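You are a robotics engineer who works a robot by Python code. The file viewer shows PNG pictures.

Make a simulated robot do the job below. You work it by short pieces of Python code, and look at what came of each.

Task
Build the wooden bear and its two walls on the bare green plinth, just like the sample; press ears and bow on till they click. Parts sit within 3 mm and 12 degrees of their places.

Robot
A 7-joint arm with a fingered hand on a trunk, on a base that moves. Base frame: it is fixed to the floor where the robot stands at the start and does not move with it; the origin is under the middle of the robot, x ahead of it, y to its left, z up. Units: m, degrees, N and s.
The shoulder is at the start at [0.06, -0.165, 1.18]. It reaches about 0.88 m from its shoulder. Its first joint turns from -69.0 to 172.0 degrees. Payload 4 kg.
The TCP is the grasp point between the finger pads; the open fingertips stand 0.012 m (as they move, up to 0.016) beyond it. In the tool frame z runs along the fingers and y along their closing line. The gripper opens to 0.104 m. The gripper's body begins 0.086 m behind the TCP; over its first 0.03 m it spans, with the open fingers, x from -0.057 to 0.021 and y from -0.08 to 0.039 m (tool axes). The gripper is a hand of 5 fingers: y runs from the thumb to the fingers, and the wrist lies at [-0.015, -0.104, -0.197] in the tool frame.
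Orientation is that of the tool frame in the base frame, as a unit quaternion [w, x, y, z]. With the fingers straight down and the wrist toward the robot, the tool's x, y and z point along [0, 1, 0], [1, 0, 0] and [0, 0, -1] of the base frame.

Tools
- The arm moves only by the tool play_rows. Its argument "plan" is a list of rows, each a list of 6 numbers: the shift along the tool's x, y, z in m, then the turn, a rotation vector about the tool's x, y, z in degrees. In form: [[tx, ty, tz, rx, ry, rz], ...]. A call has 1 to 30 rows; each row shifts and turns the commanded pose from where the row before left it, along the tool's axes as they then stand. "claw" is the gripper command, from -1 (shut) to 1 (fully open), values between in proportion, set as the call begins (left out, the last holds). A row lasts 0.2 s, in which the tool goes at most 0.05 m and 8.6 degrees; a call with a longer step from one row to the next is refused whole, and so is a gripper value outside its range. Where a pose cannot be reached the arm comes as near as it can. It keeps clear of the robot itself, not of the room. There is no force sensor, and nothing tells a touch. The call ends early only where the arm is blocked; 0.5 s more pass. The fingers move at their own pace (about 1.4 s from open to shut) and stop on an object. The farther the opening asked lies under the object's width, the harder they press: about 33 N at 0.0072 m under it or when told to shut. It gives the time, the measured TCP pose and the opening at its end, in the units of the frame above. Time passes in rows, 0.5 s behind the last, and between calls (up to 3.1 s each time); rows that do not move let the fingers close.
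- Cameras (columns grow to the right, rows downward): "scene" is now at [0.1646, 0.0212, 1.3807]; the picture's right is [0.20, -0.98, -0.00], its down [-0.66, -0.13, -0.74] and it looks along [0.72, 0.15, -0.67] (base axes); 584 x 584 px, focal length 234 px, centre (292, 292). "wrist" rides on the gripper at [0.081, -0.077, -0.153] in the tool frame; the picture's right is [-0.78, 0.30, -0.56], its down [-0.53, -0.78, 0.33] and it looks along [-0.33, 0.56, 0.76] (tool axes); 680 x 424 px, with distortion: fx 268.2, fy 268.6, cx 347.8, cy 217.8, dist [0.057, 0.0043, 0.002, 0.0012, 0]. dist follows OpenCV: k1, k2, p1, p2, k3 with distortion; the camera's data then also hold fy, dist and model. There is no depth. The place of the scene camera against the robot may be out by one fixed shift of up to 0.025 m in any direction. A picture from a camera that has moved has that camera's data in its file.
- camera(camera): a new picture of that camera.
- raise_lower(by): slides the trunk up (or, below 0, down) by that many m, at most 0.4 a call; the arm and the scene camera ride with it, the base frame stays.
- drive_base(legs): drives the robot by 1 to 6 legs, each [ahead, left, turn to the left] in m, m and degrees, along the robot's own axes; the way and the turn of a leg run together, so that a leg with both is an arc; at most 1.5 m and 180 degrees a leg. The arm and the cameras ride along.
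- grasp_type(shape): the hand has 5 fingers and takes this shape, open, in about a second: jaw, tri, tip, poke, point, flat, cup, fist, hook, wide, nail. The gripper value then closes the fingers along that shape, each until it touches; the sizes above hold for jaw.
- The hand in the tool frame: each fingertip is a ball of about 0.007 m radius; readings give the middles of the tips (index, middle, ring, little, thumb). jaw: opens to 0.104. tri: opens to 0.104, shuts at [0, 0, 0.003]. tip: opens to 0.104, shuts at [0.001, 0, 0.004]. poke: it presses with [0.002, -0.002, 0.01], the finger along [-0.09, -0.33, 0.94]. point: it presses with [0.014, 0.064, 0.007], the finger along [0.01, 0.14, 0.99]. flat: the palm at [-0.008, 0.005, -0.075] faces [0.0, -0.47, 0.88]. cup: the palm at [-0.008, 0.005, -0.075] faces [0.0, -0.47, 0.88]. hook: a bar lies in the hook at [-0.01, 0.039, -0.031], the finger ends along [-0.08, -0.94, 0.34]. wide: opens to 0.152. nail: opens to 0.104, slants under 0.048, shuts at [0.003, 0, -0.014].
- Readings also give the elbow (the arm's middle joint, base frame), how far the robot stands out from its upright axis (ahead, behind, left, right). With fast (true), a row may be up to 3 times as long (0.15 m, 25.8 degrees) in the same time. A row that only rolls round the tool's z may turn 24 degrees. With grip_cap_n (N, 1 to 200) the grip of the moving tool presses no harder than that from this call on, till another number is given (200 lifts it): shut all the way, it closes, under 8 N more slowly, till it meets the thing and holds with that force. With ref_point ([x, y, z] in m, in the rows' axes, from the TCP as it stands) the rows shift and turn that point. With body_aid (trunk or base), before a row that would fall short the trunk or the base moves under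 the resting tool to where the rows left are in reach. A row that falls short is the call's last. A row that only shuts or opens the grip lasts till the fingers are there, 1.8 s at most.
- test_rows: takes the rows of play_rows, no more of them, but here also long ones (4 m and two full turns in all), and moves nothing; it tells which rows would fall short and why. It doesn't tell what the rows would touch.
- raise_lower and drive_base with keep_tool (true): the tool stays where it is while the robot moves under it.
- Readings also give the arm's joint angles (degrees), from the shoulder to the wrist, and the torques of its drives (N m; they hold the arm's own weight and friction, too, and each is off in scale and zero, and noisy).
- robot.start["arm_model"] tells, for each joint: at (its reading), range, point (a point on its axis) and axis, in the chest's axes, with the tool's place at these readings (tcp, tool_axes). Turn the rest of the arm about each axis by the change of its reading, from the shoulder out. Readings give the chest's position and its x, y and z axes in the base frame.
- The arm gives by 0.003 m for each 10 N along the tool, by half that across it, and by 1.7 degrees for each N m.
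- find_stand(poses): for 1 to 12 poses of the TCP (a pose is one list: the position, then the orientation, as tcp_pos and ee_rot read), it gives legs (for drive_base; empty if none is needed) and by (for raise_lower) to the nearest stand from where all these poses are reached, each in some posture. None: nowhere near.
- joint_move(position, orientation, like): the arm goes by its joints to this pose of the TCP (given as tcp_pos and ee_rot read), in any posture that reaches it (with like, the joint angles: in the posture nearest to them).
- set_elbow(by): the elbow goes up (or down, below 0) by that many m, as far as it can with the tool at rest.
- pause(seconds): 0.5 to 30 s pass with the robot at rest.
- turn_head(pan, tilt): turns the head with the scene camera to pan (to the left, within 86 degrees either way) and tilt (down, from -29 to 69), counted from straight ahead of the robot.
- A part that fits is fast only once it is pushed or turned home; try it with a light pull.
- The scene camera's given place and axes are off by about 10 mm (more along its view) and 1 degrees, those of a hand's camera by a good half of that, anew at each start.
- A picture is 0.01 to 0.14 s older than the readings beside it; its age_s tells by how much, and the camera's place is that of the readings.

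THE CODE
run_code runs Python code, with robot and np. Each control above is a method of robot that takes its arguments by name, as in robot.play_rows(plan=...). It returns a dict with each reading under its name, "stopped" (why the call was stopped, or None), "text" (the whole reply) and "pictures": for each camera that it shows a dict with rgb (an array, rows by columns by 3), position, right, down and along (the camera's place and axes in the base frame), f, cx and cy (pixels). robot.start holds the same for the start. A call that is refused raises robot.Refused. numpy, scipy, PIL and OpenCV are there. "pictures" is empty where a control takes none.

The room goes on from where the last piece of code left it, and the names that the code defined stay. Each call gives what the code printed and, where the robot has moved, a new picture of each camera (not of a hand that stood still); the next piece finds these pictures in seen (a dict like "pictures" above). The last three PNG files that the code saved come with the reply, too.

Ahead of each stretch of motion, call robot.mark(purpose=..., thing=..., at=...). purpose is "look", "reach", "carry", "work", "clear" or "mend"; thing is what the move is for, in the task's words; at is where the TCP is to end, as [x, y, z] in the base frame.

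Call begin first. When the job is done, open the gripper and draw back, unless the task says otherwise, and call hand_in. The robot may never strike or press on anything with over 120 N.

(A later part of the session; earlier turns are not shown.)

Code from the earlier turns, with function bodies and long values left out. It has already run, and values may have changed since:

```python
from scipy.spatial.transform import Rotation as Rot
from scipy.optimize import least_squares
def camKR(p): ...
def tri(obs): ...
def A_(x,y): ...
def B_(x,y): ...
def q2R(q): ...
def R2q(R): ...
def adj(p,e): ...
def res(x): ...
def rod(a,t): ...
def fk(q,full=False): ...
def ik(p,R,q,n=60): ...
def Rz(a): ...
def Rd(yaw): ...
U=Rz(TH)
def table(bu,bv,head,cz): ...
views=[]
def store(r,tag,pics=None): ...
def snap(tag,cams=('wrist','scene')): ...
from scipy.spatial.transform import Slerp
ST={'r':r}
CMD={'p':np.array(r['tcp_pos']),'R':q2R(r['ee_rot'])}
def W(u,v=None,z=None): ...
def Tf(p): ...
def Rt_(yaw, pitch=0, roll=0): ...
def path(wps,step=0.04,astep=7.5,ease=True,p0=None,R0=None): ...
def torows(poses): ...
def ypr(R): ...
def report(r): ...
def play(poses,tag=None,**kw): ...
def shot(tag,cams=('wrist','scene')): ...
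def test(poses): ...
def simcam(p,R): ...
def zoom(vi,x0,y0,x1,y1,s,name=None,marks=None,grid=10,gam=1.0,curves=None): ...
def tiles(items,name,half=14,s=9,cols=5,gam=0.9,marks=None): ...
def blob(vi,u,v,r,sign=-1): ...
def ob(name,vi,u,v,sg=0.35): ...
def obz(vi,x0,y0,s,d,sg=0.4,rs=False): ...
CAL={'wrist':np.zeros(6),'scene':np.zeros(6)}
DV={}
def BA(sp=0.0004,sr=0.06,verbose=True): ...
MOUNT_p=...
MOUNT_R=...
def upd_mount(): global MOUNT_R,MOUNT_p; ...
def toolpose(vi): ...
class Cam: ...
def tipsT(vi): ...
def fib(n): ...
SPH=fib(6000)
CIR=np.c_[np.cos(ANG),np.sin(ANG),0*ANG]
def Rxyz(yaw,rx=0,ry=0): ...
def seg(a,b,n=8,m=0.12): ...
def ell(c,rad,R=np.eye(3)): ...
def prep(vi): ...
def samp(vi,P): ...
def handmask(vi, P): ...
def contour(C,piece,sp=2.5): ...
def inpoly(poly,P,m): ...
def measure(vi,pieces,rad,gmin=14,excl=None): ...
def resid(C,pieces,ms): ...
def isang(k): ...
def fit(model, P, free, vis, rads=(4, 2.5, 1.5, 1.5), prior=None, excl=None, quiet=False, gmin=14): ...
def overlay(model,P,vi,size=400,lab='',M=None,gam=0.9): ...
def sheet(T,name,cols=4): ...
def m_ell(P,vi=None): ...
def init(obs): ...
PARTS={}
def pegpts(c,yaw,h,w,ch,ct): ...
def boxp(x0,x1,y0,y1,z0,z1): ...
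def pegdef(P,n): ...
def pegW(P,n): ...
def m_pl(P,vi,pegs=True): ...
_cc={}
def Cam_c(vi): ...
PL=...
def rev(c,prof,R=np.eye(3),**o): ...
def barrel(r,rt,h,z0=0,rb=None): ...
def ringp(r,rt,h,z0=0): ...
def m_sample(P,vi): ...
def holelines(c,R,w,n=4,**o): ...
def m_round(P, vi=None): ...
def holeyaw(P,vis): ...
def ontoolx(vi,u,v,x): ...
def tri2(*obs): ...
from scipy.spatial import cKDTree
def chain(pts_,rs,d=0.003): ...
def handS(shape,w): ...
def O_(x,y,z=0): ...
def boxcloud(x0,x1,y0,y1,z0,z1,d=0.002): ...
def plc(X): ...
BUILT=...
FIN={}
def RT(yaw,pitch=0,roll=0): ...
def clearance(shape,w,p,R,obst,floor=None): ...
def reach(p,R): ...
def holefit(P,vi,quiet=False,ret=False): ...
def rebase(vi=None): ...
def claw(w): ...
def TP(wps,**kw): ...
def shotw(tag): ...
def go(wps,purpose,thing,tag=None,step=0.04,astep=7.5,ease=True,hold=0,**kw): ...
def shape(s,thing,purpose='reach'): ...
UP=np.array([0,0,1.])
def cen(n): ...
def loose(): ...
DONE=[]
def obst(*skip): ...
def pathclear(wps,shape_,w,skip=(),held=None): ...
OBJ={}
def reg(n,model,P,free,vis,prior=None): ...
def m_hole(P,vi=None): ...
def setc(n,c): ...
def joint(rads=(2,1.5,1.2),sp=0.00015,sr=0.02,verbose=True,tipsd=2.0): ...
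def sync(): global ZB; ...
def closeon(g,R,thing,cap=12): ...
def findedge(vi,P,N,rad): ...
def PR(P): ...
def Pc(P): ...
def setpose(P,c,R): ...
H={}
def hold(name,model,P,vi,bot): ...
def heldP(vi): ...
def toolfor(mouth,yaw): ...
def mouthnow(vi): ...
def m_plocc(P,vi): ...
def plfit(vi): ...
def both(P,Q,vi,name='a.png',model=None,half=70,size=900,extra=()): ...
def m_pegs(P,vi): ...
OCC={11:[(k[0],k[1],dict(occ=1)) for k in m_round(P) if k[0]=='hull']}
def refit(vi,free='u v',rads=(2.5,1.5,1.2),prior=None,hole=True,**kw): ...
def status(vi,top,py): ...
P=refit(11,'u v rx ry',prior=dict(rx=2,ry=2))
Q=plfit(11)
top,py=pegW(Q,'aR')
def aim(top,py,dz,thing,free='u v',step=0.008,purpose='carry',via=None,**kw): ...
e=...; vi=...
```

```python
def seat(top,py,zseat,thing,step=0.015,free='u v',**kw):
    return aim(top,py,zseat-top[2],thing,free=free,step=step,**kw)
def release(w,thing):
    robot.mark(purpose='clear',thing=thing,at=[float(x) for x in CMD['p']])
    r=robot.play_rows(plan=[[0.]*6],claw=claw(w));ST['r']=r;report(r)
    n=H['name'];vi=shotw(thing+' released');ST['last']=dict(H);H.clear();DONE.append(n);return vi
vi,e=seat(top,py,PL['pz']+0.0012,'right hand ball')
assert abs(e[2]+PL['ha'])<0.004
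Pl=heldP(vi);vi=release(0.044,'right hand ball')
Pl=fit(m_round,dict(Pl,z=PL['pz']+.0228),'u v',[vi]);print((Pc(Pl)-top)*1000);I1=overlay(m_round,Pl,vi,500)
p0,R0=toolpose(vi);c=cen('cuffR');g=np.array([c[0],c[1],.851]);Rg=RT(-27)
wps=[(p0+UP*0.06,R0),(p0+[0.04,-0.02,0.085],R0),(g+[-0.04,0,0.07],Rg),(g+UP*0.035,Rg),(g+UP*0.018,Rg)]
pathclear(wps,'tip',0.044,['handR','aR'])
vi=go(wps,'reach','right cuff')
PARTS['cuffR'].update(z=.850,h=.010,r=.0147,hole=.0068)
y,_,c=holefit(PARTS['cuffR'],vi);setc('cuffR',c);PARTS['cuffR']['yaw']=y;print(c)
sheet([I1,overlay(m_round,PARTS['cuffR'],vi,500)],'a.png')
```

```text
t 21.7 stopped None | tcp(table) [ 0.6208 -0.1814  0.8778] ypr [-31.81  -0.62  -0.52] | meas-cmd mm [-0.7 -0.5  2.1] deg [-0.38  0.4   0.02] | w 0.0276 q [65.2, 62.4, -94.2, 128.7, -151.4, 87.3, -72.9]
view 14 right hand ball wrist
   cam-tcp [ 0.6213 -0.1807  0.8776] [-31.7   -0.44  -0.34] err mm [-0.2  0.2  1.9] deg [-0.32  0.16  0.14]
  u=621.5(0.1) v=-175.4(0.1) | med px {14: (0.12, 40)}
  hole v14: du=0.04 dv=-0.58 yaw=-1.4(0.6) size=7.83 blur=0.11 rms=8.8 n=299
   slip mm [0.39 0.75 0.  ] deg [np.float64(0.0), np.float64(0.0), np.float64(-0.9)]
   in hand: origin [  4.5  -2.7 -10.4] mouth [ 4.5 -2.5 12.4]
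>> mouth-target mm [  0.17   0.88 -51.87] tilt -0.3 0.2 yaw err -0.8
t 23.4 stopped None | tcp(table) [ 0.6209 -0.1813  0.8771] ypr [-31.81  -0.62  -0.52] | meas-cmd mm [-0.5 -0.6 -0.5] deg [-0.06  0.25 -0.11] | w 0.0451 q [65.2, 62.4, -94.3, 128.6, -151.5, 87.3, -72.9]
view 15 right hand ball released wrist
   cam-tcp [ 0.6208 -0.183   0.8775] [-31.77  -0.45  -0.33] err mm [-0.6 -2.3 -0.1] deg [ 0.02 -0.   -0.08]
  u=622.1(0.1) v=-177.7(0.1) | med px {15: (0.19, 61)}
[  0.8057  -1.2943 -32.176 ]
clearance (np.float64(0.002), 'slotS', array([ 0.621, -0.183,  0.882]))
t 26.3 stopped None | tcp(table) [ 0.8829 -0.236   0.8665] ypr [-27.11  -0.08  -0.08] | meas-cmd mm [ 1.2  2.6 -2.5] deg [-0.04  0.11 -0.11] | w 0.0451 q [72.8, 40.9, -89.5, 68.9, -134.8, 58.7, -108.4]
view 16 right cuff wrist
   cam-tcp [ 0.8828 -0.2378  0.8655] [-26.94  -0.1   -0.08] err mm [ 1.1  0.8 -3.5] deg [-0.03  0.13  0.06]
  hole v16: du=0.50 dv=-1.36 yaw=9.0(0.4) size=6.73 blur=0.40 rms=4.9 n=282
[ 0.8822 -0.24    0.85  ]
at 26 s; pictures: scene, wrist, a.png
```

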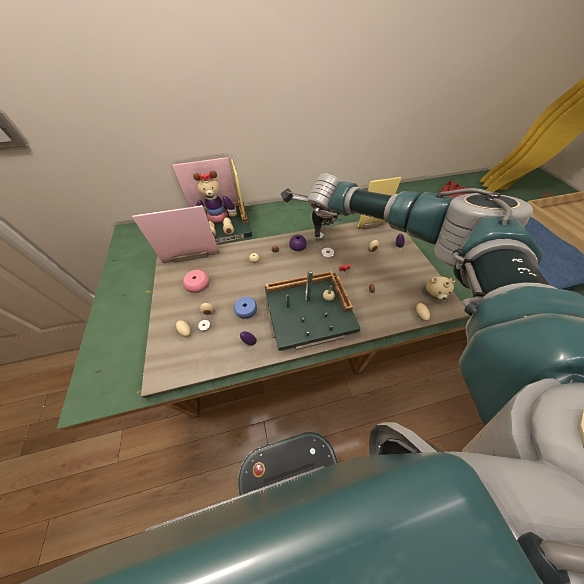

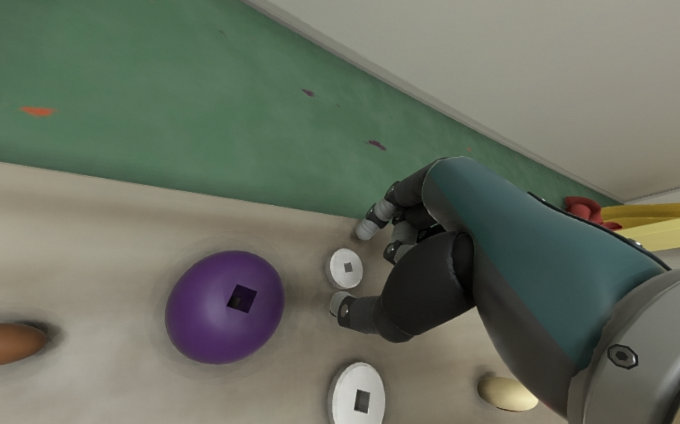

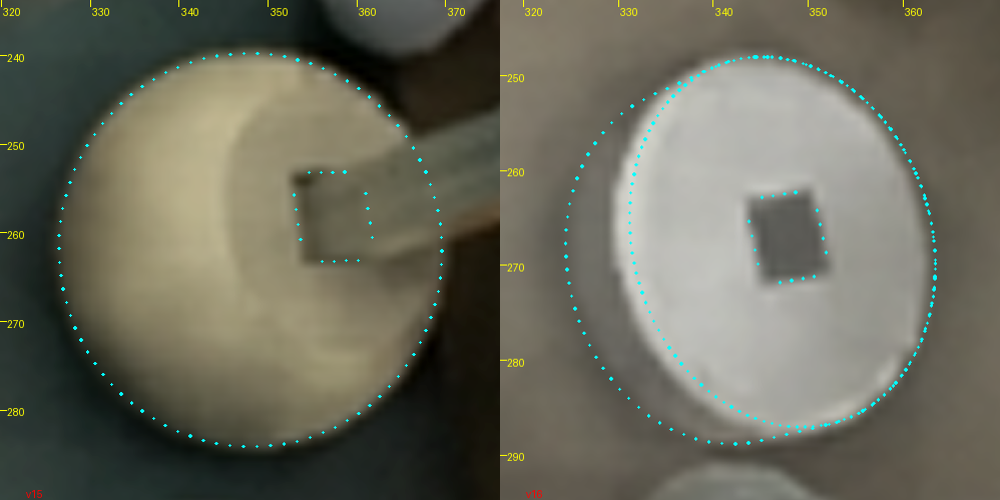

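```python
def resect(vi,models,sp=0.0007,sr=0.12,rads=(3,2,1.5),quiet=False,gmin=10):
    DV.setdefault(vi,np.zeros(6));cs=np.array([.001]*3+[.001745]*3);base=CAL[views[vi]['cam']]
    for rad in rads:
        _cc.pop(vi,None);pc=models(vi);m=measure(vi,pc,rad,gmin)
        o=least_squares(lambda x:np.r_[resid(Cam(vi,base+x*cs),pc,m)/0.35,x[:3]/(sp*1000),x[3:]/(sr*10)],DV[vi]/cs,loss='cauchy',f_scale=1.5 if rad<2.5 else 4)
        DV[vi]=o.x*cs
    _cc.pop(vi,None);r=resid(Cam(vi),pc,m)
    if not quiet: print(f'   resect v{vi}',(DV[vi][:3]*1000).round(2),np.degrees(DV[vi][3:]).round(2),'med',np.median(abs(r)).round(2),len(r))
def toolpose(vi):
    if views[vi]['cam']!='wrist': vi-=1
    C=Cam(vi);e=CAL['wrist'];Rn=Rot.from_rotvec(e[3:]).as_matrix().T@C.R;c=C.c-Rn.T@e[:3];Rt=Rn.T@MOUNT_R.T
    return c-Rt@MOUNT_p,Rt
upd_mount();print(MOUNT_p)
for vi in(12,13,14,15): OCC[vi]=[('hull',SPH[::10]*.016+toolpose(vi)[0]+toolpose(vi)[1]@[.003,-.002,.001],dict(occ=1))]
for vi in(6,11,12,13,14,15):
    old=DV.get(vi,np.zeros(6)).copy();DV[vi]=np.zeros(6);pc_,_=toolpose(vi)
    resect(vi,lambda vi:m_pegs(PL,vi));pv_,Rv=toolpose(vi);r_=views[vi]['r']
    T=fk(r_['joint angles']);pf=Tf(np.array(r_['chest axes']).T@T[:3,3]+r_['chest position'])
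    print(vi,'vis',pv_*1000,ypr(U@Rv).round(2),'camread-vis',((pc_-pv_)*1000).round(2),'tcpread-vis',((Tf(r_['tcp_pos'])-pv_)*1000).round(2),'fk-vis',((pf-pv_)*1000).round(2))
```

```text
[ 0.0817 -0.0775 -0.1531]
   resect v6 [0.17 0.09 0.01] [0.01 0.03 0.07] med 0.12 325
6 vis [ 625.8145 -267.5075  942.7892] [ 0.12 -0.2  -0.12] camread-vis [ 0.07  0.15 -0.01] tcpread-vis [-0.35 -0.43 -0.99] fk-vis [-3.14  1.45  1.63]
   resect v11 [-0.22 -0.21  0.  ] [ 0.02  0.01 -0.01] med 0.13 255
11 vis [ 621.7397 -180.8454  939.1959] [-31.08  -0.3    0.05] camread-vis [-0.18 -0.24  0.1 ] tcpread-vis [0.03 0.58 0.2 ] fk-vis [-1.05  0.82  0.32]
   resect v12 [ 0.01  0.6  -0.2 ] [ 0.03 -0.03  0.08] med 0.1 260
12 vis [ 621.2856 -180.4687  932.0578] [-31.72  -0.5    0.04] camread-vis [ 0.75  0.03 -0.03] tcpread-vis [ 1.08 -0.18  0.94] fk-vis [-1.2   0.12  0.79]
   resect v13 [ 0.94 -0.95 -0.85] [0.09 0.06 0.05] med 0.1 256
13 vis [ 620.7267 -179.6677  923.7271] [-31.77  -0.55   0.02] camread-vis [-0.24  0.08 -1.32] tcpread-vis [ 0.11  0.95 -0.83] fk-vis [-1.12  0.07  0.65]
   resect v14 [1.14 0.4  0.35] [0.1  0.06 0.01] med 0.12 253
14 vis [ 620.496  -181.1176  878.0812] [-31.78  -0.62  -0.39] camread-vis [ 0.73  0.97 -0.05] tcpread-vis [ 0.32 -0.24 -0.28] fk-vis [-1.45  1.21  0.82]
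   resect v15 [-0.84 -0.1  -0.35] [0.07 0.   0.04] med 0.12 258
15 vis [ 620.5411 -181.5693  877.6889] [-31.84  -0.58  -0.43] camread-vis [ 0.11 -0.89  0.2 ] tcpread-vis [ 0.32  0.3  -0.59] fk-vis [-1.36  0.66  0.53]
at 26 s; pictures: none, as the robot has not moved
```

```python
def fuse(vi):
    v=views[vi];K,d,R,c=camKR(v['p']);Rt=q2R(v['r']['ee_rot']);pt=np.array(v['r']['tcp_pos'])
    Rc=Rot.from_matrix(np.array([R.T,Rt@MOUNT_R])).mean().as_matrix();Rtool=Rc@MOUNT_R.T
    v['KR']=(K,d,Rc.T,(c+pt+Rtool@MOUNT_p)/2);DV[vi]=np.zeros(6);_cc.pop(vi,None)
for vi,v in enumerate(views):
    if v['cam']=='wrist': fuse(vi)
def shotw(tag,res=False):
    rr=robot.camera(camera='wrist');store(ST['r'],tag,rr['pictures']);vi=len(views)-1;fuse(vi)
    p,R=toolpose(vi);c=Cam(vi)(O_(-.03,0,0))[0]
    if H: OCC[vi]=[(k[0],k[1],dict(occ=1)) for k in H['model'](heldP(vi),vi) if k[0]=='hull']
    else: OCC[vi]=[]
    OCC[vi]+=[('hull',FIN[n][::2],dict(occ=1)) for n in DONE if n in FIN]
    if np.linalg.norm((p-O_(-.02,0))[:2])<0.125: resect(vi,lambda vi:m_pegs(PL,vi),sp=.0005,sr=.08,rads=(2.5,1.5));p,R=toolpose(vi)
    print('   pose',p,ypr(U@R).round(2),'err mm',((p-Tf(CMD['p']))*1000).round(1),'deg',np.degrees(Rot.from_matrix(R@(U.T@CMD['R']).T).as_rotvec()).round(2));rebase(vi);return vi
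def report(r):
    if r['stopped']: print('STOPPED',r['stopped'])
    print('t',r['t'],'w',r['width'],'q',r['joint angles'])
def m_disc(P,vi=None):
    c=Pc(P);R=PR(P)
    return holelines(c,R,P['hole'],n=6)
OBJ['pl']['vis']+=[12,13,14,15]
for n in('chest','collar','cuffR'): OBJ[n]['vis']+=[13,16]
OBJ['cuffR']['P'].update(yaw=9);OBJ['earL']['vis']+=[13];OBJ['handL']['vis']+=[13];del OBJ['handR'];OBJ['footR']['vis']=[1,8]
joint((2,1.5,1.2),sp=.00045,sr=.08);sync()
```

```text
wrist [-5.01  3.45 -3.45] [-0.039 -0.068 -0.192] +- [0.59 0.47 0.78] [0.047 0.042 0.05 ] scene [ 6.  24.4  2.6] [ 0.83 -0.24 -0.35] tips px [-0.5  0.4  0.5  0.1  0.6  0.3 -0.6 -0.4  0.1 -1.2]
{1: [0.21, -0.09, -0.26, -0.03, -0.01, -0.05], 2: [0.22, 0.14, 0.01, 0.06, -0.05, -0.01], 4: [-0.12, -0.03, 0.13, -0.02, -0.0, 0.0], 6: [0.16, 0.02, -0.3, 0.02, 0.02, 0.02], 8: [-0.35, 0.01, -0.48, -0.02, 0.08, -0.02], 9: [-0.05, -0.34, 0.13, -0.03, -0.0, -0.01], 10: [0.3, 0.48, -0.05, 0.04, -0.02, 0.02], 11: [-0.2, -0.17, 0.45, -0.05, -0.03, 0.03], 12: [-0.53, 0.7, 0.25, 0.02, -0.02, 0.03], 13: [0.76, -0.73, -0.46, 0.04, -0.04, -0.03], 14: [0.27, 0.14, 0.27, -0.02, 0.05, -0.01], 15: [-0.39, -0.15, 0.01, -0.01, 0.04, -0.01], 16: [-0.35, 0.13, 0.21, -0.01, 0.01, 0.04]}
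pl pu=630.2 pv=-121.2 pz=861.6 pyaw=-0.7 xf=-112.9 yl=104.6 yr=-103.6 hp=117.1 wp=10.0 ctp=1.1 w=5.9 ct=1.1 ax=-8.1 ay=56.1 ha=55.2 lx=-60.1 ly=30.1 hl=14.3 fx=-99.3 fy=30.1 hf=17.3 {1: 0.17, 2: 0.13, 6: 0.1, 11: 0.1, 12: 0.1, 13: 0.1, 14: 0.12, 15: 0.11}
pink u=783.4 v=170.9 z=866.4 yaw=-33.4 hole=10.6 {1: 0.07, 2: 0.04}
blue u=655.5 v=44.5 z=863.9 yaw=34.0 hole=10.6 {1: 0.04, 2: 0.16}
collar u=797.7 v=-241.4 z=849.9 yaw=-21.0 hole=10.8 {1: 0.21, 6: 0.1, 8: 0.1, 11: 0.1, 13: 0.15, 16: 0.1}
cuffL u=632.5 v=155.7 z=849.5 yaw=-10.1 hole=6.7 {1: 0.04, 2: 0.06}
chest u=860.9 v=-158.4 z=873.2 yaw=-22.1 hole=10.7 r=29.3 zc=24.4 c=28.3 h=32.7 {1: 0.12, 6: 0.09, 7: 0.13, 11: 0.08, 13: 0.08, 16: 0.13}
handL u=829.6 v=-7.6 z=863.2 yaw=-36.3 hole=6.8 r=15.4 rt=10.2 h=22.7 {1: 0.24, 4: 0.09, 11: 0.11, 7: 0.25, 13: 0.1}
earL u=852.7 v=-80.3 z=849.8 a=7.0 b=12.7 c=12.4 yaw=-9.3 {1: 0.1, 2: 0.14, 4: 0.05, 6: 0.09, 7: 0.05, 11: 0.07, 13: 0.1}
earR u=628.5 v=-312.8 z=849.6 a=7.0 b=12.8 c=12.6 yaw=81.4 {1: 0.08, 2: 0.07, 6: 0.06, 8: 0.05, 5: 0.1, 9: 0.04, 10: 0.06}
footR u=776.8 v=-387.2 z=858.3 a=10.3 b=17.0 c=23.9 yaw=6.0 {1: 0.13, 8: 0.12}
footL u=673.2 v=143.0 z=858.6 a=10.7 b=16.7 c=23.1 yaw=-1.9 {1: 0.08, 2: 0.07, 7: 0.13}
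cuffR u=882.1 v=-239.6 z=850.2 yaw=6.3 hole=6.8 {1: 0.13, 6: 0.21, 11: 0.04, 13: 0.04, 16: 0.11}
shift [ 0.2724 -0.7076 -0.4593] ZB 0.8394106885129476
at 26 s; pictures: none, as the robot has not moved
```

```python
ZB=0.8398
def locate(n,vi,z=None):
    P=dict(PARTS[n]);
    if z is not None: P['z']=z
    y,_,c=holefit(P,vi);P.update(u=c[0],v=c[1],yaw=y);PARTS[n]=P;print('  ',n,'at',c,'yaw',round(y,1));return P
def closeon(g,R,thing,cap=12,tol=0.0009):
    e=np.linalg.norm(W(g)-CMD['p']);L=[(W(g),U@R)] if e>tol else []
    robot.mark(purpose='reach',thing=thing,at=[float(x) for x in W(g)])
    r=robot.play_rows(plan=torows(L)+[[0.]*6]*5 if L else [[0.]*6],claw=-1,grip_cap_n=cap)
    if L: CMD['p'],CMD['R']=L[-1]
    ST['r']=r;print('   corr mm',round(e*1000,1));report(r);print(r['fingertips'][0],r['fingertips'][1],r['fingertips'][4]);return shotw(thing+' gripped')
rebase(16);P=locate('cuffR',16,.850);g=np.array([P['u'],P['v'],.8508]);Rg=RT(-27)
vi=go([(g,Rg)],'reach','right cuff',step=0.01)
P=locate('cuffR',vi);g[:2]=Pc(P)[:2];I1=zoom(vi,315,215,405,315,6,gam=.8)
vi=closeon(g,Rg,'right cuff',cap=10)
P=locate('cuffR',vi);hold('cuffR',m_round,P,vi,[0,0,-.010])
sheet([I1,zoom(vi,315,215,405,315,6,gam=.8)],'a.png')
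```

```text
hole v16: du=0.02 dv=-0.18 yaw=8.9(0.3) size=6.73 blur=0.40 rms=4.6 n=273
   cuffR at [ 0.8821 -0.2398  0.85  ] yaw 8.9
t 27.3 w 0.0451 q [71.5, 40.5, -89.8, 67.5, -135.4, 57.1, -108.1]
view 17 right cuff wrist
   pose [ 0.8814 -0.2394  0.8522] [-27.09  -0.19  -0.03] err mm [-0.7  0.4  1.4] deg [ 0.06  0.18 -0.09]
  hole v17: du=-0.62 dv=-0.07 yaw=10.3(0.5) size=6.80 blur=0.37 rms=5.6 n=304
   cuffR at [ 0.8815 -0.2399  0.85  ] yaw 10.3
   corr mm 1.4
t 29.1 w 0.0266 q [71.5, 40.4, -89.8, 67.2, -135.3, 56.8, -108.2]
[0.0006, 0.0192, 0.004] [-0.0077, -0.0045, -0.0513] [0.0001, -0.02, 0.0028]
view 18 right cuff gripped wrist
   pose [ 0.8824 -0.2408  0.8506] [-27.09  -0.07  -0.  ] err mm [ 0.9 -0.9 -0.2] deg [ 0.03  0.06 -0.09]
  hole v18: du=1.11 dv=0.49 yaw=11.6(0.5) size=6.76 blur=0.45 rms=4.9 n=310
   cuffR at [ 0.8826 -0.2394  0.85  ] yaw 11.6
   in hand: origin [ 1.4 -0.5  0.6] mouth [ 1.4 -0.5 10.6]
at 29 s; pictures: scene, wrist, a.png
```

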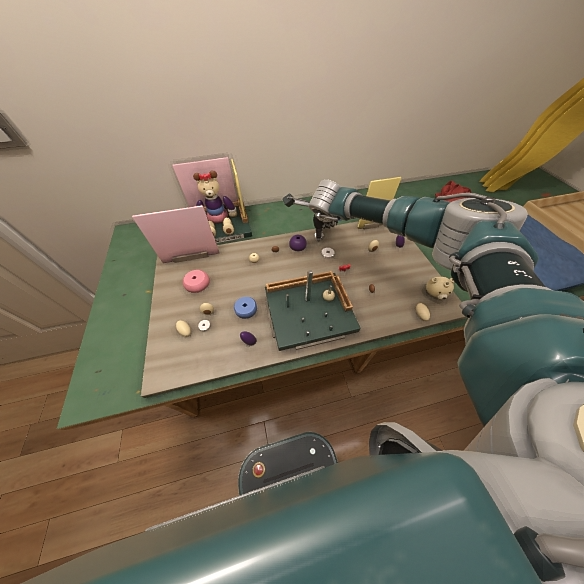

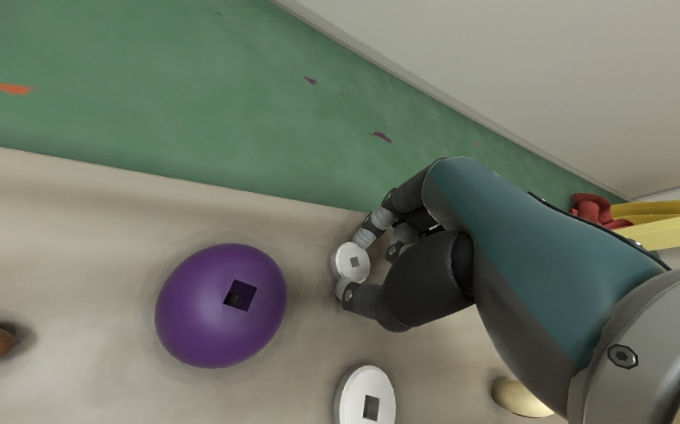

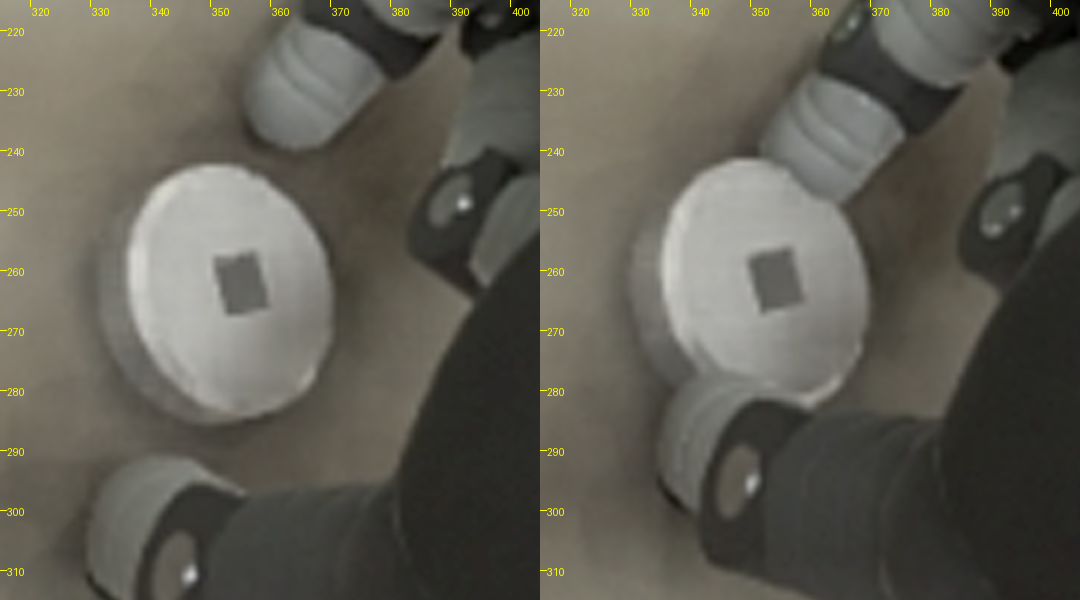

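```python
def m_cuff(P,vi=None):
    c=Pc(P);R=PR(P)
    return [rev(c,[(P['r'],-P['h']+.001),(P['r'],-.001),(P['r']-.001,0)],R,occ=1)]+holelines(c,R,P['hole'],n=6)
H['model']=m_cuff;H['P']['r']=.0155
def carry(peg,mid,thing,lift=0.03,dz=0.007,rad=0.015,shape_='tip',w=0.03,skip=(),top=None,py=None,step=0.04,pre=0.015,minclear=0.003):
    if top is None: top,py=pegW(PL,peg)
    ph,Rh=toolfor(top+UP*dz,py);p0,R0=Tf(CMD['p']),U.T@CMD['R'];print('hover',ph,ypr(U@Rh))
    sl=Slerp([0,1],Rot.from_matrix(np.array([R0,Rh])));n=len(mid)
    wps=[(p0+UP*lift,R0)]+[(np.array(m),sl((i+1)/(n+0.5)).as_matrix()) for i,m in enumerate(mid)]+[(ph+UP*pre,Rh),(ph,Rh)]
    c=H['c']+H['R']@H['bot']
    cl=pathclear(wps,shape_,w,[H['name']]+list(skip),held=np.array([np.r_[c+(H['R']@UP)*.002+H['R']@(CIR[k]*(rad-.002)),.002] for k in range(0,120,6)]))
    assert cl>minclear
    return go(wps,'carry',thing,step=step),top,py
vi,top,py=carry('aR',[(0.83,-0.24,0.925),(0.68,-0.215,0.96)],'right cuff')
P=refit(vi,'u v');status(vi,top,py);both(P,PL,vi,model=m_round)
```

```text
hover [ 0.6209 -0.1785  0.9344] [-39.3228  -0.0698  -0.0018]
clearance (np.float64(0.0105), 'aR', array([ 0.621, -0.179,  0.934]))
t 31.6 w 0.0064 q [70.9, 61.8, -89.8, 132.6, -142.4, 97.9, -69.0]
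view 19 right cuff wrist
   resect v19 [ 0.23 -0.32 -0.57] [-0.    0.03  0.06] med 0.13 248
   pose [ 0.6194 -0.1797  0.9335] [-38.91  -0.16  -0.01] err mm [-1.5 -1.2 -0.9] deg [0.05 0.08 0.42]
  u=619.9(15.0) v=-179.3(0.3) | med px {19: (0.03, 3)}
  hole v19: du=-1.81 dv=5.49 yaw=22.6(5.0) size=4.86 blur=0.50 rms=15.4 n=306
   slip mm [-0.   -0.92  0.  ] deg [np.float64(0.0), np.float64(0.0), np.float64(22.8)]
   in hand: origin [0.6 0.1 0.6] mouth [ 0.6  0.1 10.6]
>> mouth-target mm [-1.57 -2.09  6.09] tilt 0.1 0.1 yaw err 23.3
at 32 s; pictures: scene, wrist, a.png
```

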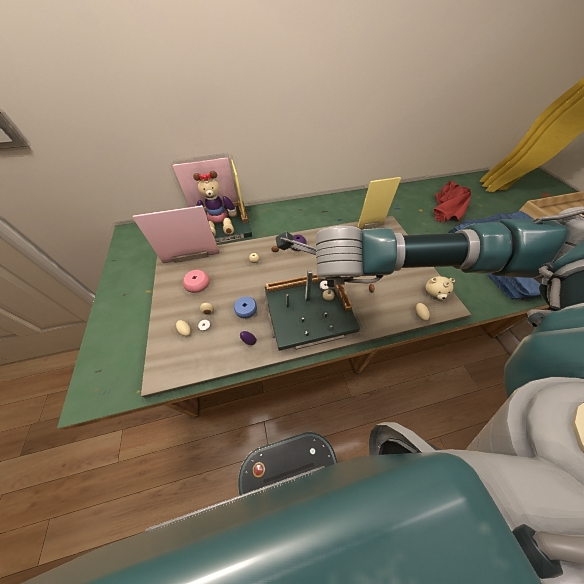

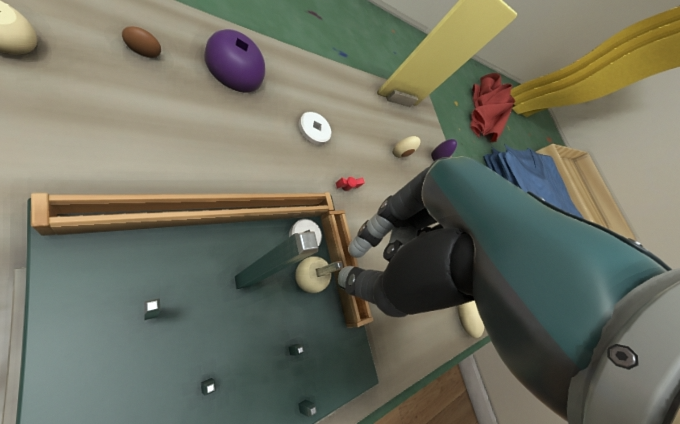

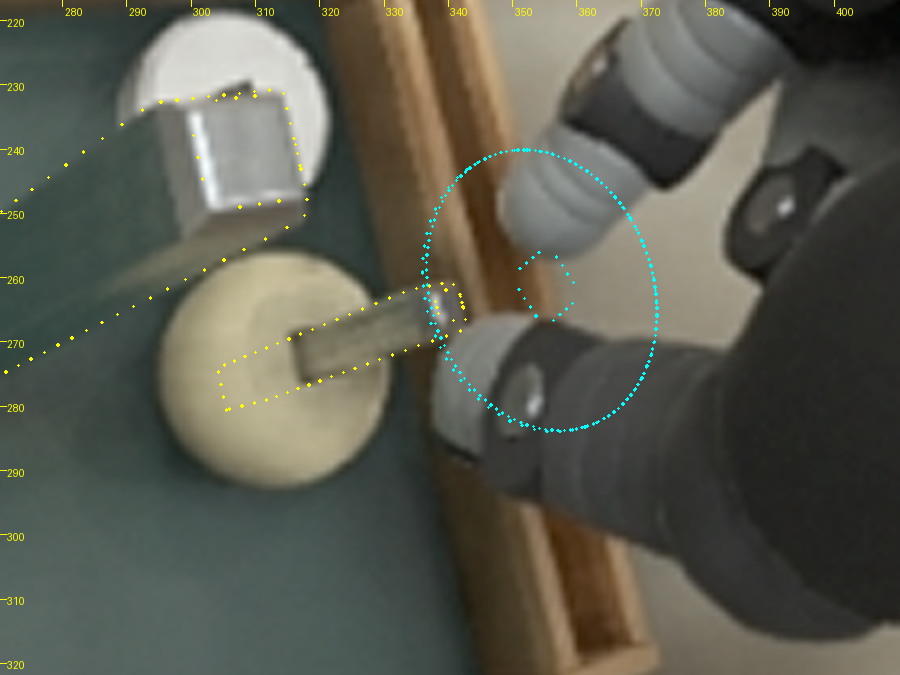

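```python
H.clear();print(ST['r']['fingertips'])
v19=19
def m_top(P,vi=None):
    c=Pc(P);R=PR(P)
    return [('loop',(CIR*P['r'])@R.T+c,dict(top=0)),('hull',plc(pegpts(*pegdef(PL,'post'))),dict(occ=1))]
c=Cam(19).onz(305,234,PL['pz']+.01)
P=fit(m_top,dict(u=c[0],v=c[1],z=c[2],yaw=0,r=.015),'u v r',[19],rads=(3,2,1.5))
print((Pc(P)-O_(0,0))*1000)
rr=robot.camera(camera='scene');store(ST['r'],'cuff dropped',rr['pictures'])
sheet([overlay(m_top,P,19,650,M=fit.M),zoom(20,305,265,355,315,13,marks=[(Cam(20)(CIR*P['r']+Pc(P))[::4],'cyan')])],'a.png')
zoom(19,270,190,380,300,10,'b.png',gam=.8)
zoom(8,0,0,130,70,10,'c.png')
```

```text
[[0.0005, 0.0128, 0.0051], [-0.0091, -0.0038, -0.0464], [-0.025, -0.0075, -0.0548], [-0.0361, -0.0075, -0.0623], [-0.0012, -0.0118, 0.0031]]
  u=658.5(0.1) v=-180.5(0.1) r=14.9(0.1) | med px {19: (0.12, 36)}
[ 28.3125 -59.3553  10.    ]
view 20 cuff dropped scene
at 32 s; pictures: a.png, b.png, c.png
```

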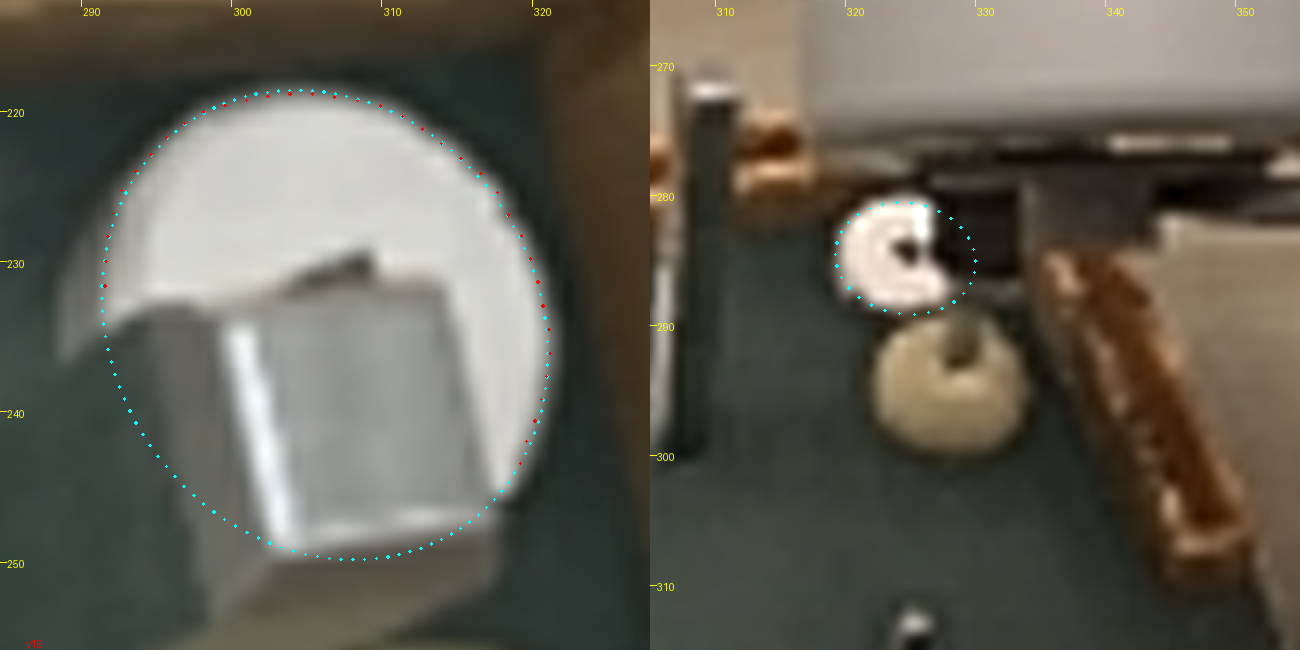

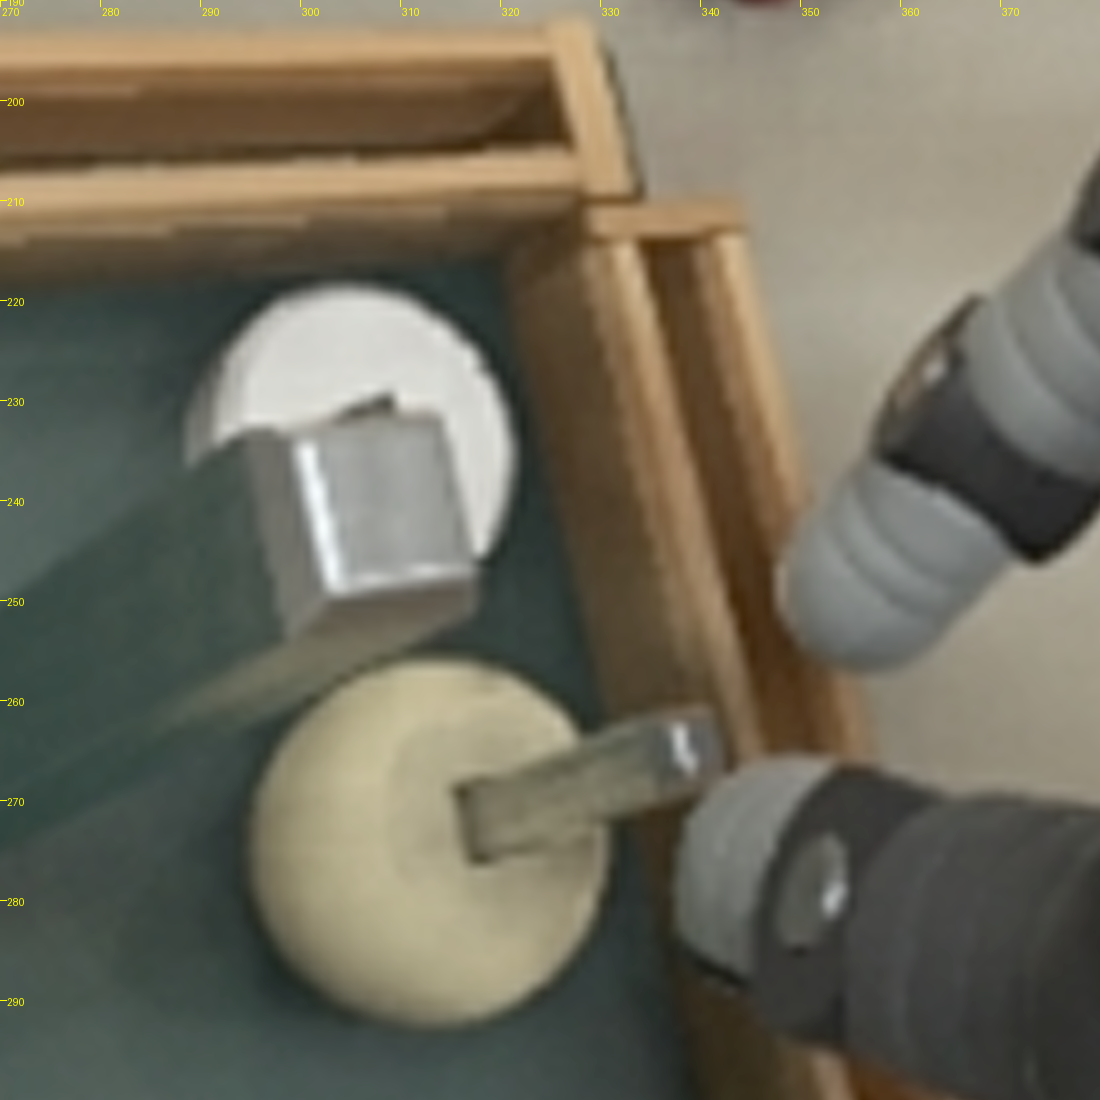

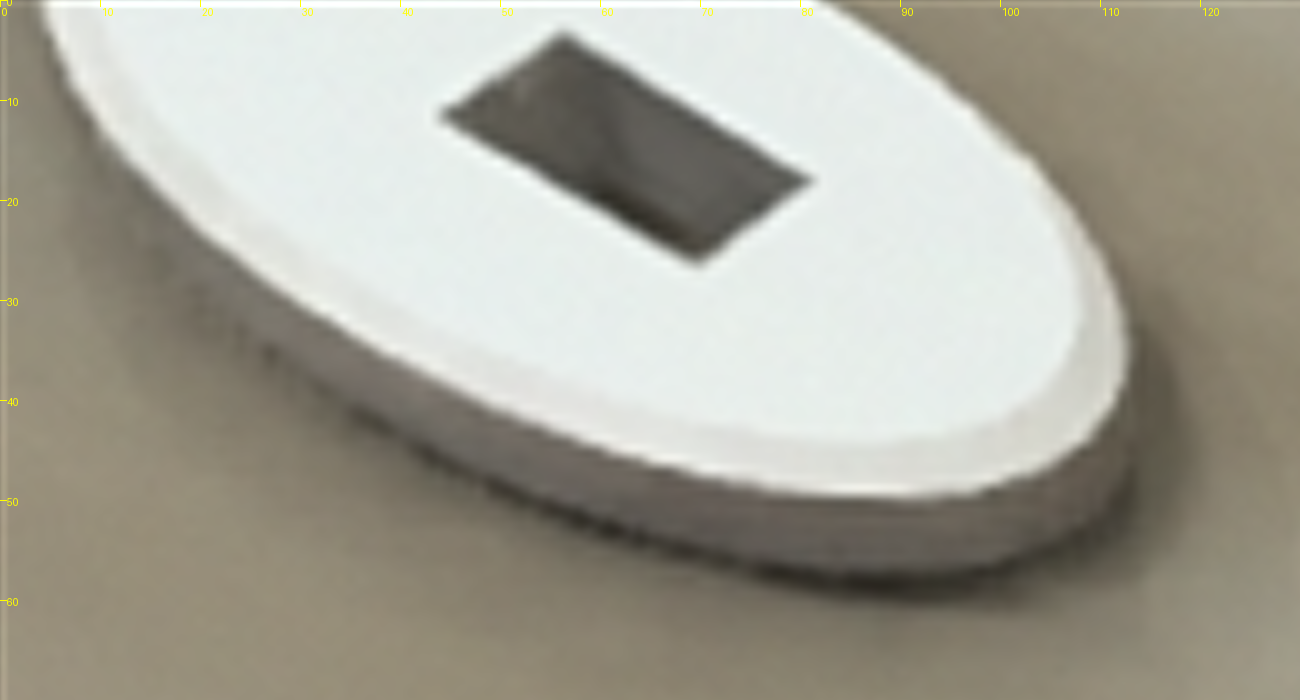

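```python
CUFF=Rxyz(PL['pyaw']).T@(Pc(P)-O_(0,0));print(CUFF)
for vi,pts_ in ((8,[('mid DIP',391,249,-.001),('mid PIP',399,216,-.001),('ring PIP',423,234,-.019),('idx DIP',370,211,.009),('idx PIP',390,189,.013)]),(19,[('mid DIP',391,249,-.001),('idx DIP',364,227,.009)])):
    for n,u,v,x in pts_: print(vi,n,ontoolx(vi,u,v,x))
for u,v in((475,305),(487,335),(500,360),(530,397),(565,424)): print([ontoolx(6,u,v,x)[1:].round(3) for x in(.015,.005,-.005)])
ob_={k:v for k,v in obst('cuffR').items() if k in BUILT or k=='handR'};trees={k:cKDTree(v) for k,v in ob_.items()}
Sx=handS('tip',0.104);tipT=np.array([0.,.059,.0024])
def dragclear(xy,ypr_):
    R=RT(*ypr_);p=O_(xy[0],xy[1],.010+.006)-R@tipT;X=Sx[:,:3]@R.T+p
    d={k:(t.query(X)[0]-Sx[:,3]).min() for k,t in trees.items()};k=min(d,key=d.get);return d[k],k,p,R
route=[(.029,-.059),(.027,-.045),(.024,-.03),(.012,-.024),(0,-.023),(-.012,-.023),(-.025,-.022),(-.038,-.016)]
res_=[]
for y in(-30,-15,0,15,30,45):
  for pt_ in(-10,-20,-30,-40):
    for ro in(0,8,16,24):
        a=[dragclear(xy,(y,pt_,ro))[:2] for xy in route];res_.append((min(a),(y,pt_,ro)))
res_.sort(reverse=True)
for a,b in res_[:25]: print(round(a[0]*1000,1),a[1],b,[reach(*dragclear(xy,b)[2:]) for xy in(route[0],route[3],route[-1])])
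```

```text
[ 0.029 -0.059  0.01 ]
8 mid DIP [-0.001   0.0011 -0.0347]
8 mid PIP [-0.001   0.0272 -0.0347]
8 ring PIP [-0.019   0.0219 -0.0403]
8 idx DIP [ 0.009   0.0347 -0.0127]
8 idx PIP [ 0.013   0.0398 -0.037 ]
19 mid DIP [-0.001   0.0011 -0.0347]
19 idx DIP [ 0.009   0.0204 -0.0115]
[array([-0.048, -0.103]), array([-0.042, -0.096]), array([-0.037, -0.088])]
[array([-0.056, -0.106]), array([-0.052, -0.1  ]), array([-0.048, -0.093])]
[array([-0.062, -0.109]), array([-0.059, -0.103]), array([-0.056, -0.097])]
[array([-0.068, -0.115]), array([-0.066, -0.11 ]), array([-0.064, -0.105])]
[array([-0.072, -0.121]), array([-0.07 , -0.116]), array([-0.068, -0.112])]
3.8 aR (-30, -40, 8) [True, True, True]
3.8 aR (-15, -40, 8) [True, True, True]
3.6 aR (-30, -30, 8) [True, True, True]
2.9 aR (0, -30, 8) [True, True, True]
2.8 aR (-15, -30, 8) [True, True, True]
1.7 post (15, -30, 8) [True, True, True]
1.3 post (0, -40, 8) [True, True, True]
1.0 aR (-30, -20, 8) [True, True, True]
0.9 aR (45, -20, 8) [False, False, False]
0.7 aR (-15, -20, 8) [True, True, True]
0.6 aR (45, -10, 0) [False, True, True]
0.5 aR (30, -10, 0) [True, True, True]
0.5 aR (30, -20, 8) [True, True, True]
0.4 aR (0, -20, 8) [True, True, True]
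0.4 aR (15, -20, 8) [True, True, True]
0.3 aR (15, -30, 24) [True, True, True]
0.3 aR (-15, -40, 16) [True, True, True]
0.3 post (-30, -40, 0) [True, True, True]
0.3 aR (0, -40, 16) [True, True, True]
0.1 aR (15, -40, 16) [True, True, True]
0.1 post (15, -10, 0) [True, True, True]
0.0 aR (-30, -40, 16) [True, True, True]
-0.1 aR (15, -30, 16) [True, True, True]
-0.4 aR (30, -30, 24) [True, True, True]
-0.7 aR (30, -20, 16) [True, True, True]
at 32 s; pictures: none, as the robot has not moved
```

```python
def handS(shape,w):
    y=w/2+0.007;S_=[]
    act={'tri':[.008,-.009],'tip':[.000],'jaw':[.006,-.011,-.027]}[shape];xs=[.009,-.009,-.027,-.046]
    for i,x in enumerate(xs):
        if i<len(act):
            yd=y+max(0,.05-y)*0.2-(.002 if y>.05 else 0);yp=.033+(y-.012)*.3
            S_.append(chain([(act[i],y,.004),(act[i]*.8+x*.2,yd,-.012),(act[i]*.5+x*.5,yp,-.037),(x,.022,-.082)],[.0065,.008,.009,.01]))
        else:
            dz={0:0,1:0,2:-.005,3:-.012}[i];S_.append(chain([(x,.022,-.082),(x,.027,-.035+dz),(x,.001,-.035+dz),(x+.002,-.005,-.046+dz)],[.01,.0085,.008,.007]))
    S_.append(chain([(0,-y,.0025),(0,-y-max(0,.055-y)*.3+.006*(y>.05),-.02),(0,-max(.036,y*.68),-.056),(-.003,-.03,-.092)],[.008,.009,.011,.016]))
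    for x in np.linspace(-.043,.007,6): S_.append(chain([(x,.022,-.084),(x*.7-.005,-.06,-.122)],[.0145,.0145],.006))
    S_.append(chain([(-.015,-.06,-.14),(-.015,-.104,-.197)],[.034,.05],.01));S_.append(chain([(.085,-.085,-.163),(.02,-.1,-.19)],[.024,.012],.01))
    return np.concatenate(S_)
Sx=handS('tip',0.104);tipT=np.array([0.0003,-.0595,.0016])
def dragclear(xy,ypr_):
    R=RT(*ypr_);p=O_(xy[0],xy[1],.010+.008)-R@tipT;X=Sx[:,:3]@R.T+p
    d={k:(t.query(X)[0]-Sx[:,3]).min() for k,t in trees.items() if k not in('handR','slotB')};k=min(d,key=d.get);return d[k],k,p,R
res_=[]
for y in(-75,-60,-45,-30,-15,0,15,30):
  for pt_ in(10,15,20,25,30,40):
    for ro in(-8,0,4,8,12,16):
        a=[dragclear(xy,(y,pt_,ro))[:2] for xy in route];res_.append((min(a),(y,pt_,ro)))
res_.sort(reverse=True)
for a,b in res_[:30]: print(round(a[0]*1000,1),a[1],b,[reach(*dragclear(xy,b)[2:]) for xy in(route[0],route[3],route[-1])])
```

```text
10.7 post (-60, 15, 16) [True, True, True]
10.6 post (-45, 25, 16) [False, False, False]
10.6 aR (-60, 10, 12) [True, True, True]
10.6 post (-30, 30, 12) [False, False, False]
10.5 post (-30, 25, 12) [False, False, False]
10.4 post (-15, 30, 8) [False, False, False]
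10.4 post (-15, 25, 8) [False, False, False]
10.4 post (-15, 20, 8) [False, False, False]
10.3 post (-30, 25, 8) [False, False, False]
10.3 post (-15, 30, 12) [False, False, False]
10.3 post (-15, 25, 12) [False, False, False]
10.3 post (-15, 30, 16) [False, False, False]
10.2 aR (-15, 25, 16) [False, False, False]
10.2 post (-75, 10, 16) [True, True, True]
10.1 post (0, 10, 12) [True, True, True]
10.0 post (0, 15, 12) [True, True, True]
10.0 aR (-30, 25, 16) [False, False, False]
9.8 post (-60, 20, 16) [True, True, True]
9.7 aR (-60, 10, 8) [True, True, True]
9.7 post (0, 25, 12) [True, True, True]
9.4 post (-45, 25, 12) [False, True, True]
9.4 post (0, 20, 12) [True, True, True]
9.4 aR (-30, 30, 16) [False, False, False]
9.0 aR (0, 20, 16) [True, True, True]
8.9 aR (0, 15, 16) [True, True, True]
8.8 aR (-60, 10, 16) [True, True, True]
8.8 aR (0, 10, 16) [True, True, True]
8.8 aR (-45, 30, 16) [False, False, False]
8.8 aR (0, 25, 16) [True, True, True]
8.7 aR (-15, 20, 12) [False, False, False]
at 32 s; pictures: none, as the robot has not moved
```

```python
PARTS['cuffR'].update(u=P['u'],v=P['v'],z=PL['pz']+.010,r=.0155,yaw=10)
YPR=(-60,12,13);Rdg=RT(*YPR)
def thumbat(xy,h): return O_(xy[0],xy[1],.010+h)-Rdg@tipT
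p0,R0=toolpose(19);rebase(19)
wps=[(p0+[0.03,-0.035,0.012],RT(-48,5,6)),(thumbat(CUFF,0.05),Rdg),(thumbat(CUFF,0.014),Rdg)]
print(p0,wps[1][0]);pathclear(wps,'tip',0.104,['cuffR']);pathclear(wps[:1],'tip',0.03,['cuffR'])
```

```text
[ 0.6194 -0.1797  0.9335] [ 0.6869 -0.231   0.9355]
clearance (np.float64(0.0101), 'aR', array([ 0.662, -0.22 ,  0.945]))
clearance (np.float64(0.0105), 'aR', array([ 0.628, -0.19 ,  0.937]))
at 32 s; pictures: none, as the robot has not moved
```

```python
vi=go(wps,'mend','fallen right cuff',step=0.03,claw=1)
print(ST['r']['fingertips'][4],ST['r']['joint torques'])
tp=tipsT(vi)[4];print('thumb rel plinth',Rxyz(PL['pyaw']).T@(tp-O_(0,0))*1000)
C=Cam(vi);c=C(cen('cuffR'))[0]
zoom(vi,c[0]-70,c[1]-60,c[0]+70,c[1]+60,7,'a.png',marks=[(C(CIR*.015+cen('cuffR'))[::2],'cyan'),(C(tp),'red')],gam=.8)
```

```text
t 33.4 w 0.098 q [64.1, 58.4, -92.3, 120.4, -160.8, 98.2, -48.2]
view 21 fallen right cuff wrist
   pose [ 0.6866 -0.2305  0.9003] [-60.27  12.11  13.29] err mm [-0.2  0.5  0.8] deg [ 0.05 -0.3  -0.21]
[-0.0003, -0.0604, 0.0015] [11.1, 3.09, 5.29, 2.06, -0.93, 0.19, 0.04]
thumb rel plinth [ 28.0431 -57.9441  24.5148]
at 33 s; pictures: scene, wrist, a.png
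```

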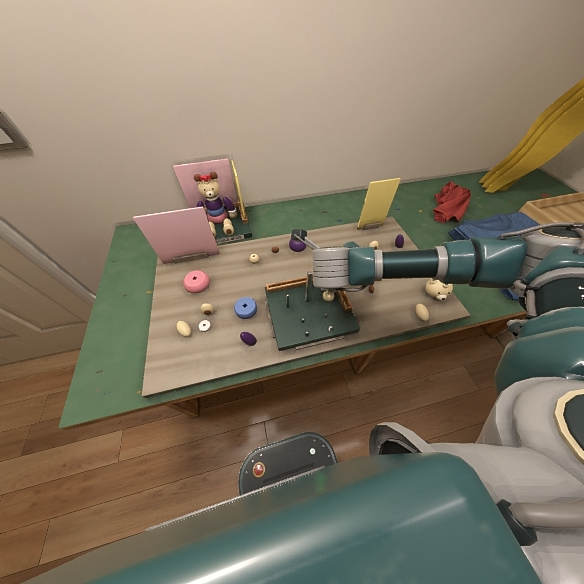

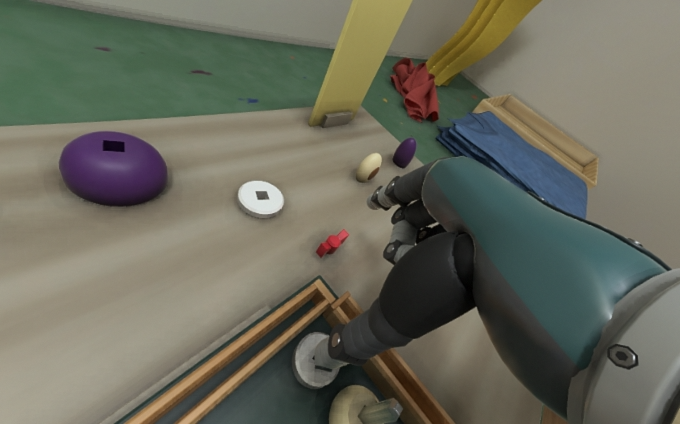

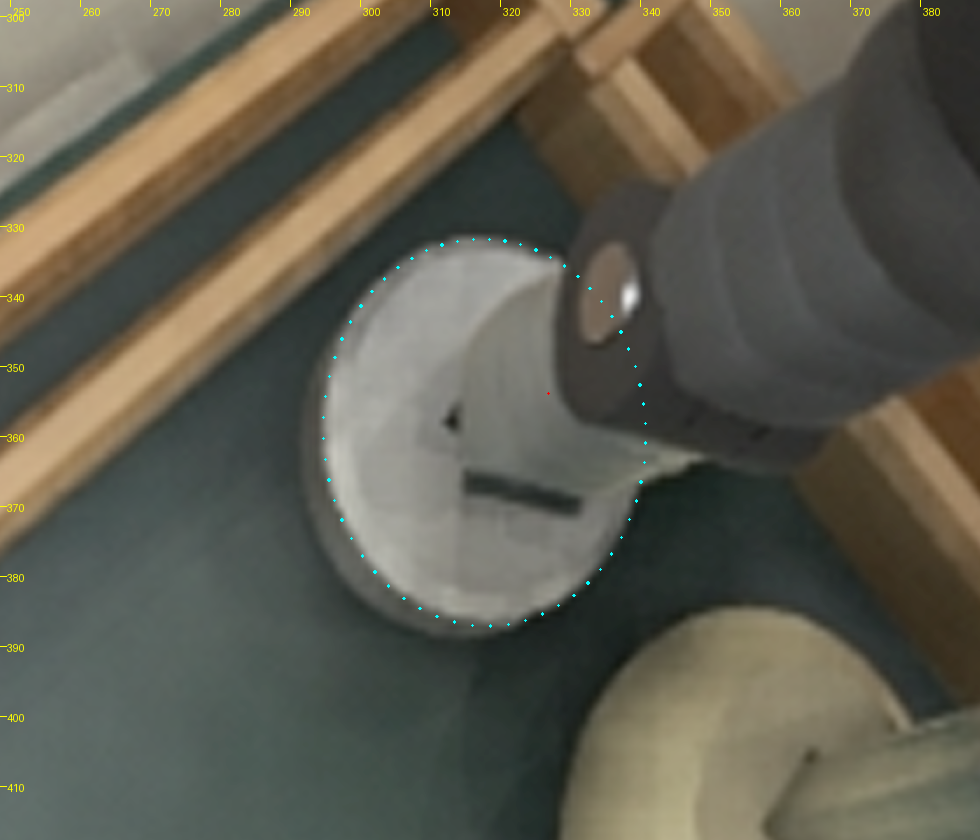

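```python
hh=0.006
route=[(.029,-.059),(.0285,-.047),(.025,-.035),(.017,-.026),(.005,-.023),(-.010,-.0225),(-.024,-.020),(-.040,-.009)]
t_=test(TP([(thumbat(xy,hh),Rdg) for xy in route],step=0.01))
def dragview(vi):
    tp=tipsT(vi)[4];q=Rxyz(PL['pyaw']).T@(tp-O_(0,0));print('thumb rel plinth',q*1000,ST['r']['fingertips'][4],ST['r']['joint torques'])
    C=Cam(vi);c0=O_(q[0],q[1],.01);c=C(c0)[0]
    zoom(vi,c[0]-70,c[1]-60,c[0]+70,c[1]+60,7,'a.png',marks=[(C(CIR*.015+c0)[::2],'cyan'),(C(tp),'red')],gam=.8)
if 'every row' in t_['text']:
    L=TP([(thumbat(route[0],hh),Rdg)],step=0.005,ease=False);L=L+[L[-1]]
    L+=path([(W(thumbat(xy,hh)),U@Rdg) for xy in route[1:3]],step=0.008,p0=L[-1][0],R0=L[-1][1])
    robot.mark(purpose='mend',thing='fallen right cuff',at=[float(x) for x in L[-1][0]]);play(L);vi=shotw('drag');dragview(vi)
```

```text
every row is in reach
fingertips at the last pose, as now bent (base frame): [[0.685, 0.066, 0.902], [0.616, 0.09, 0.934], [0.603, 0.078, 0.937], [0.594, 0.069, 0.941], [0.59, 0.132, 0.878]]
t 35.3 w 0.098 q [63.1, 54.6, -92.5, 119.9, -161.4, 101.0, -46.4]
view 22 drag wrist
   resect v22 [0.05 0.03 1.49] [-0.05  0.05 -0.  ] med 0.25 53
   pose [ 0.6844 -0.2086  0.8912] [-60.22  12.13  13.28] err mm [ 1.3 -1.7 -0.3] deg [ 0.02 -0.3  -0.16]
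thumb rel plinth [ 25.5552 -36.1079  15.3588] [-0.0003, -0.0604, 0.0015] [11.8, 3.13, 5.3, 2.73, -0.86, 0.38, 0.04]
at 35 s; pictures: scene, wrist, a.png
```

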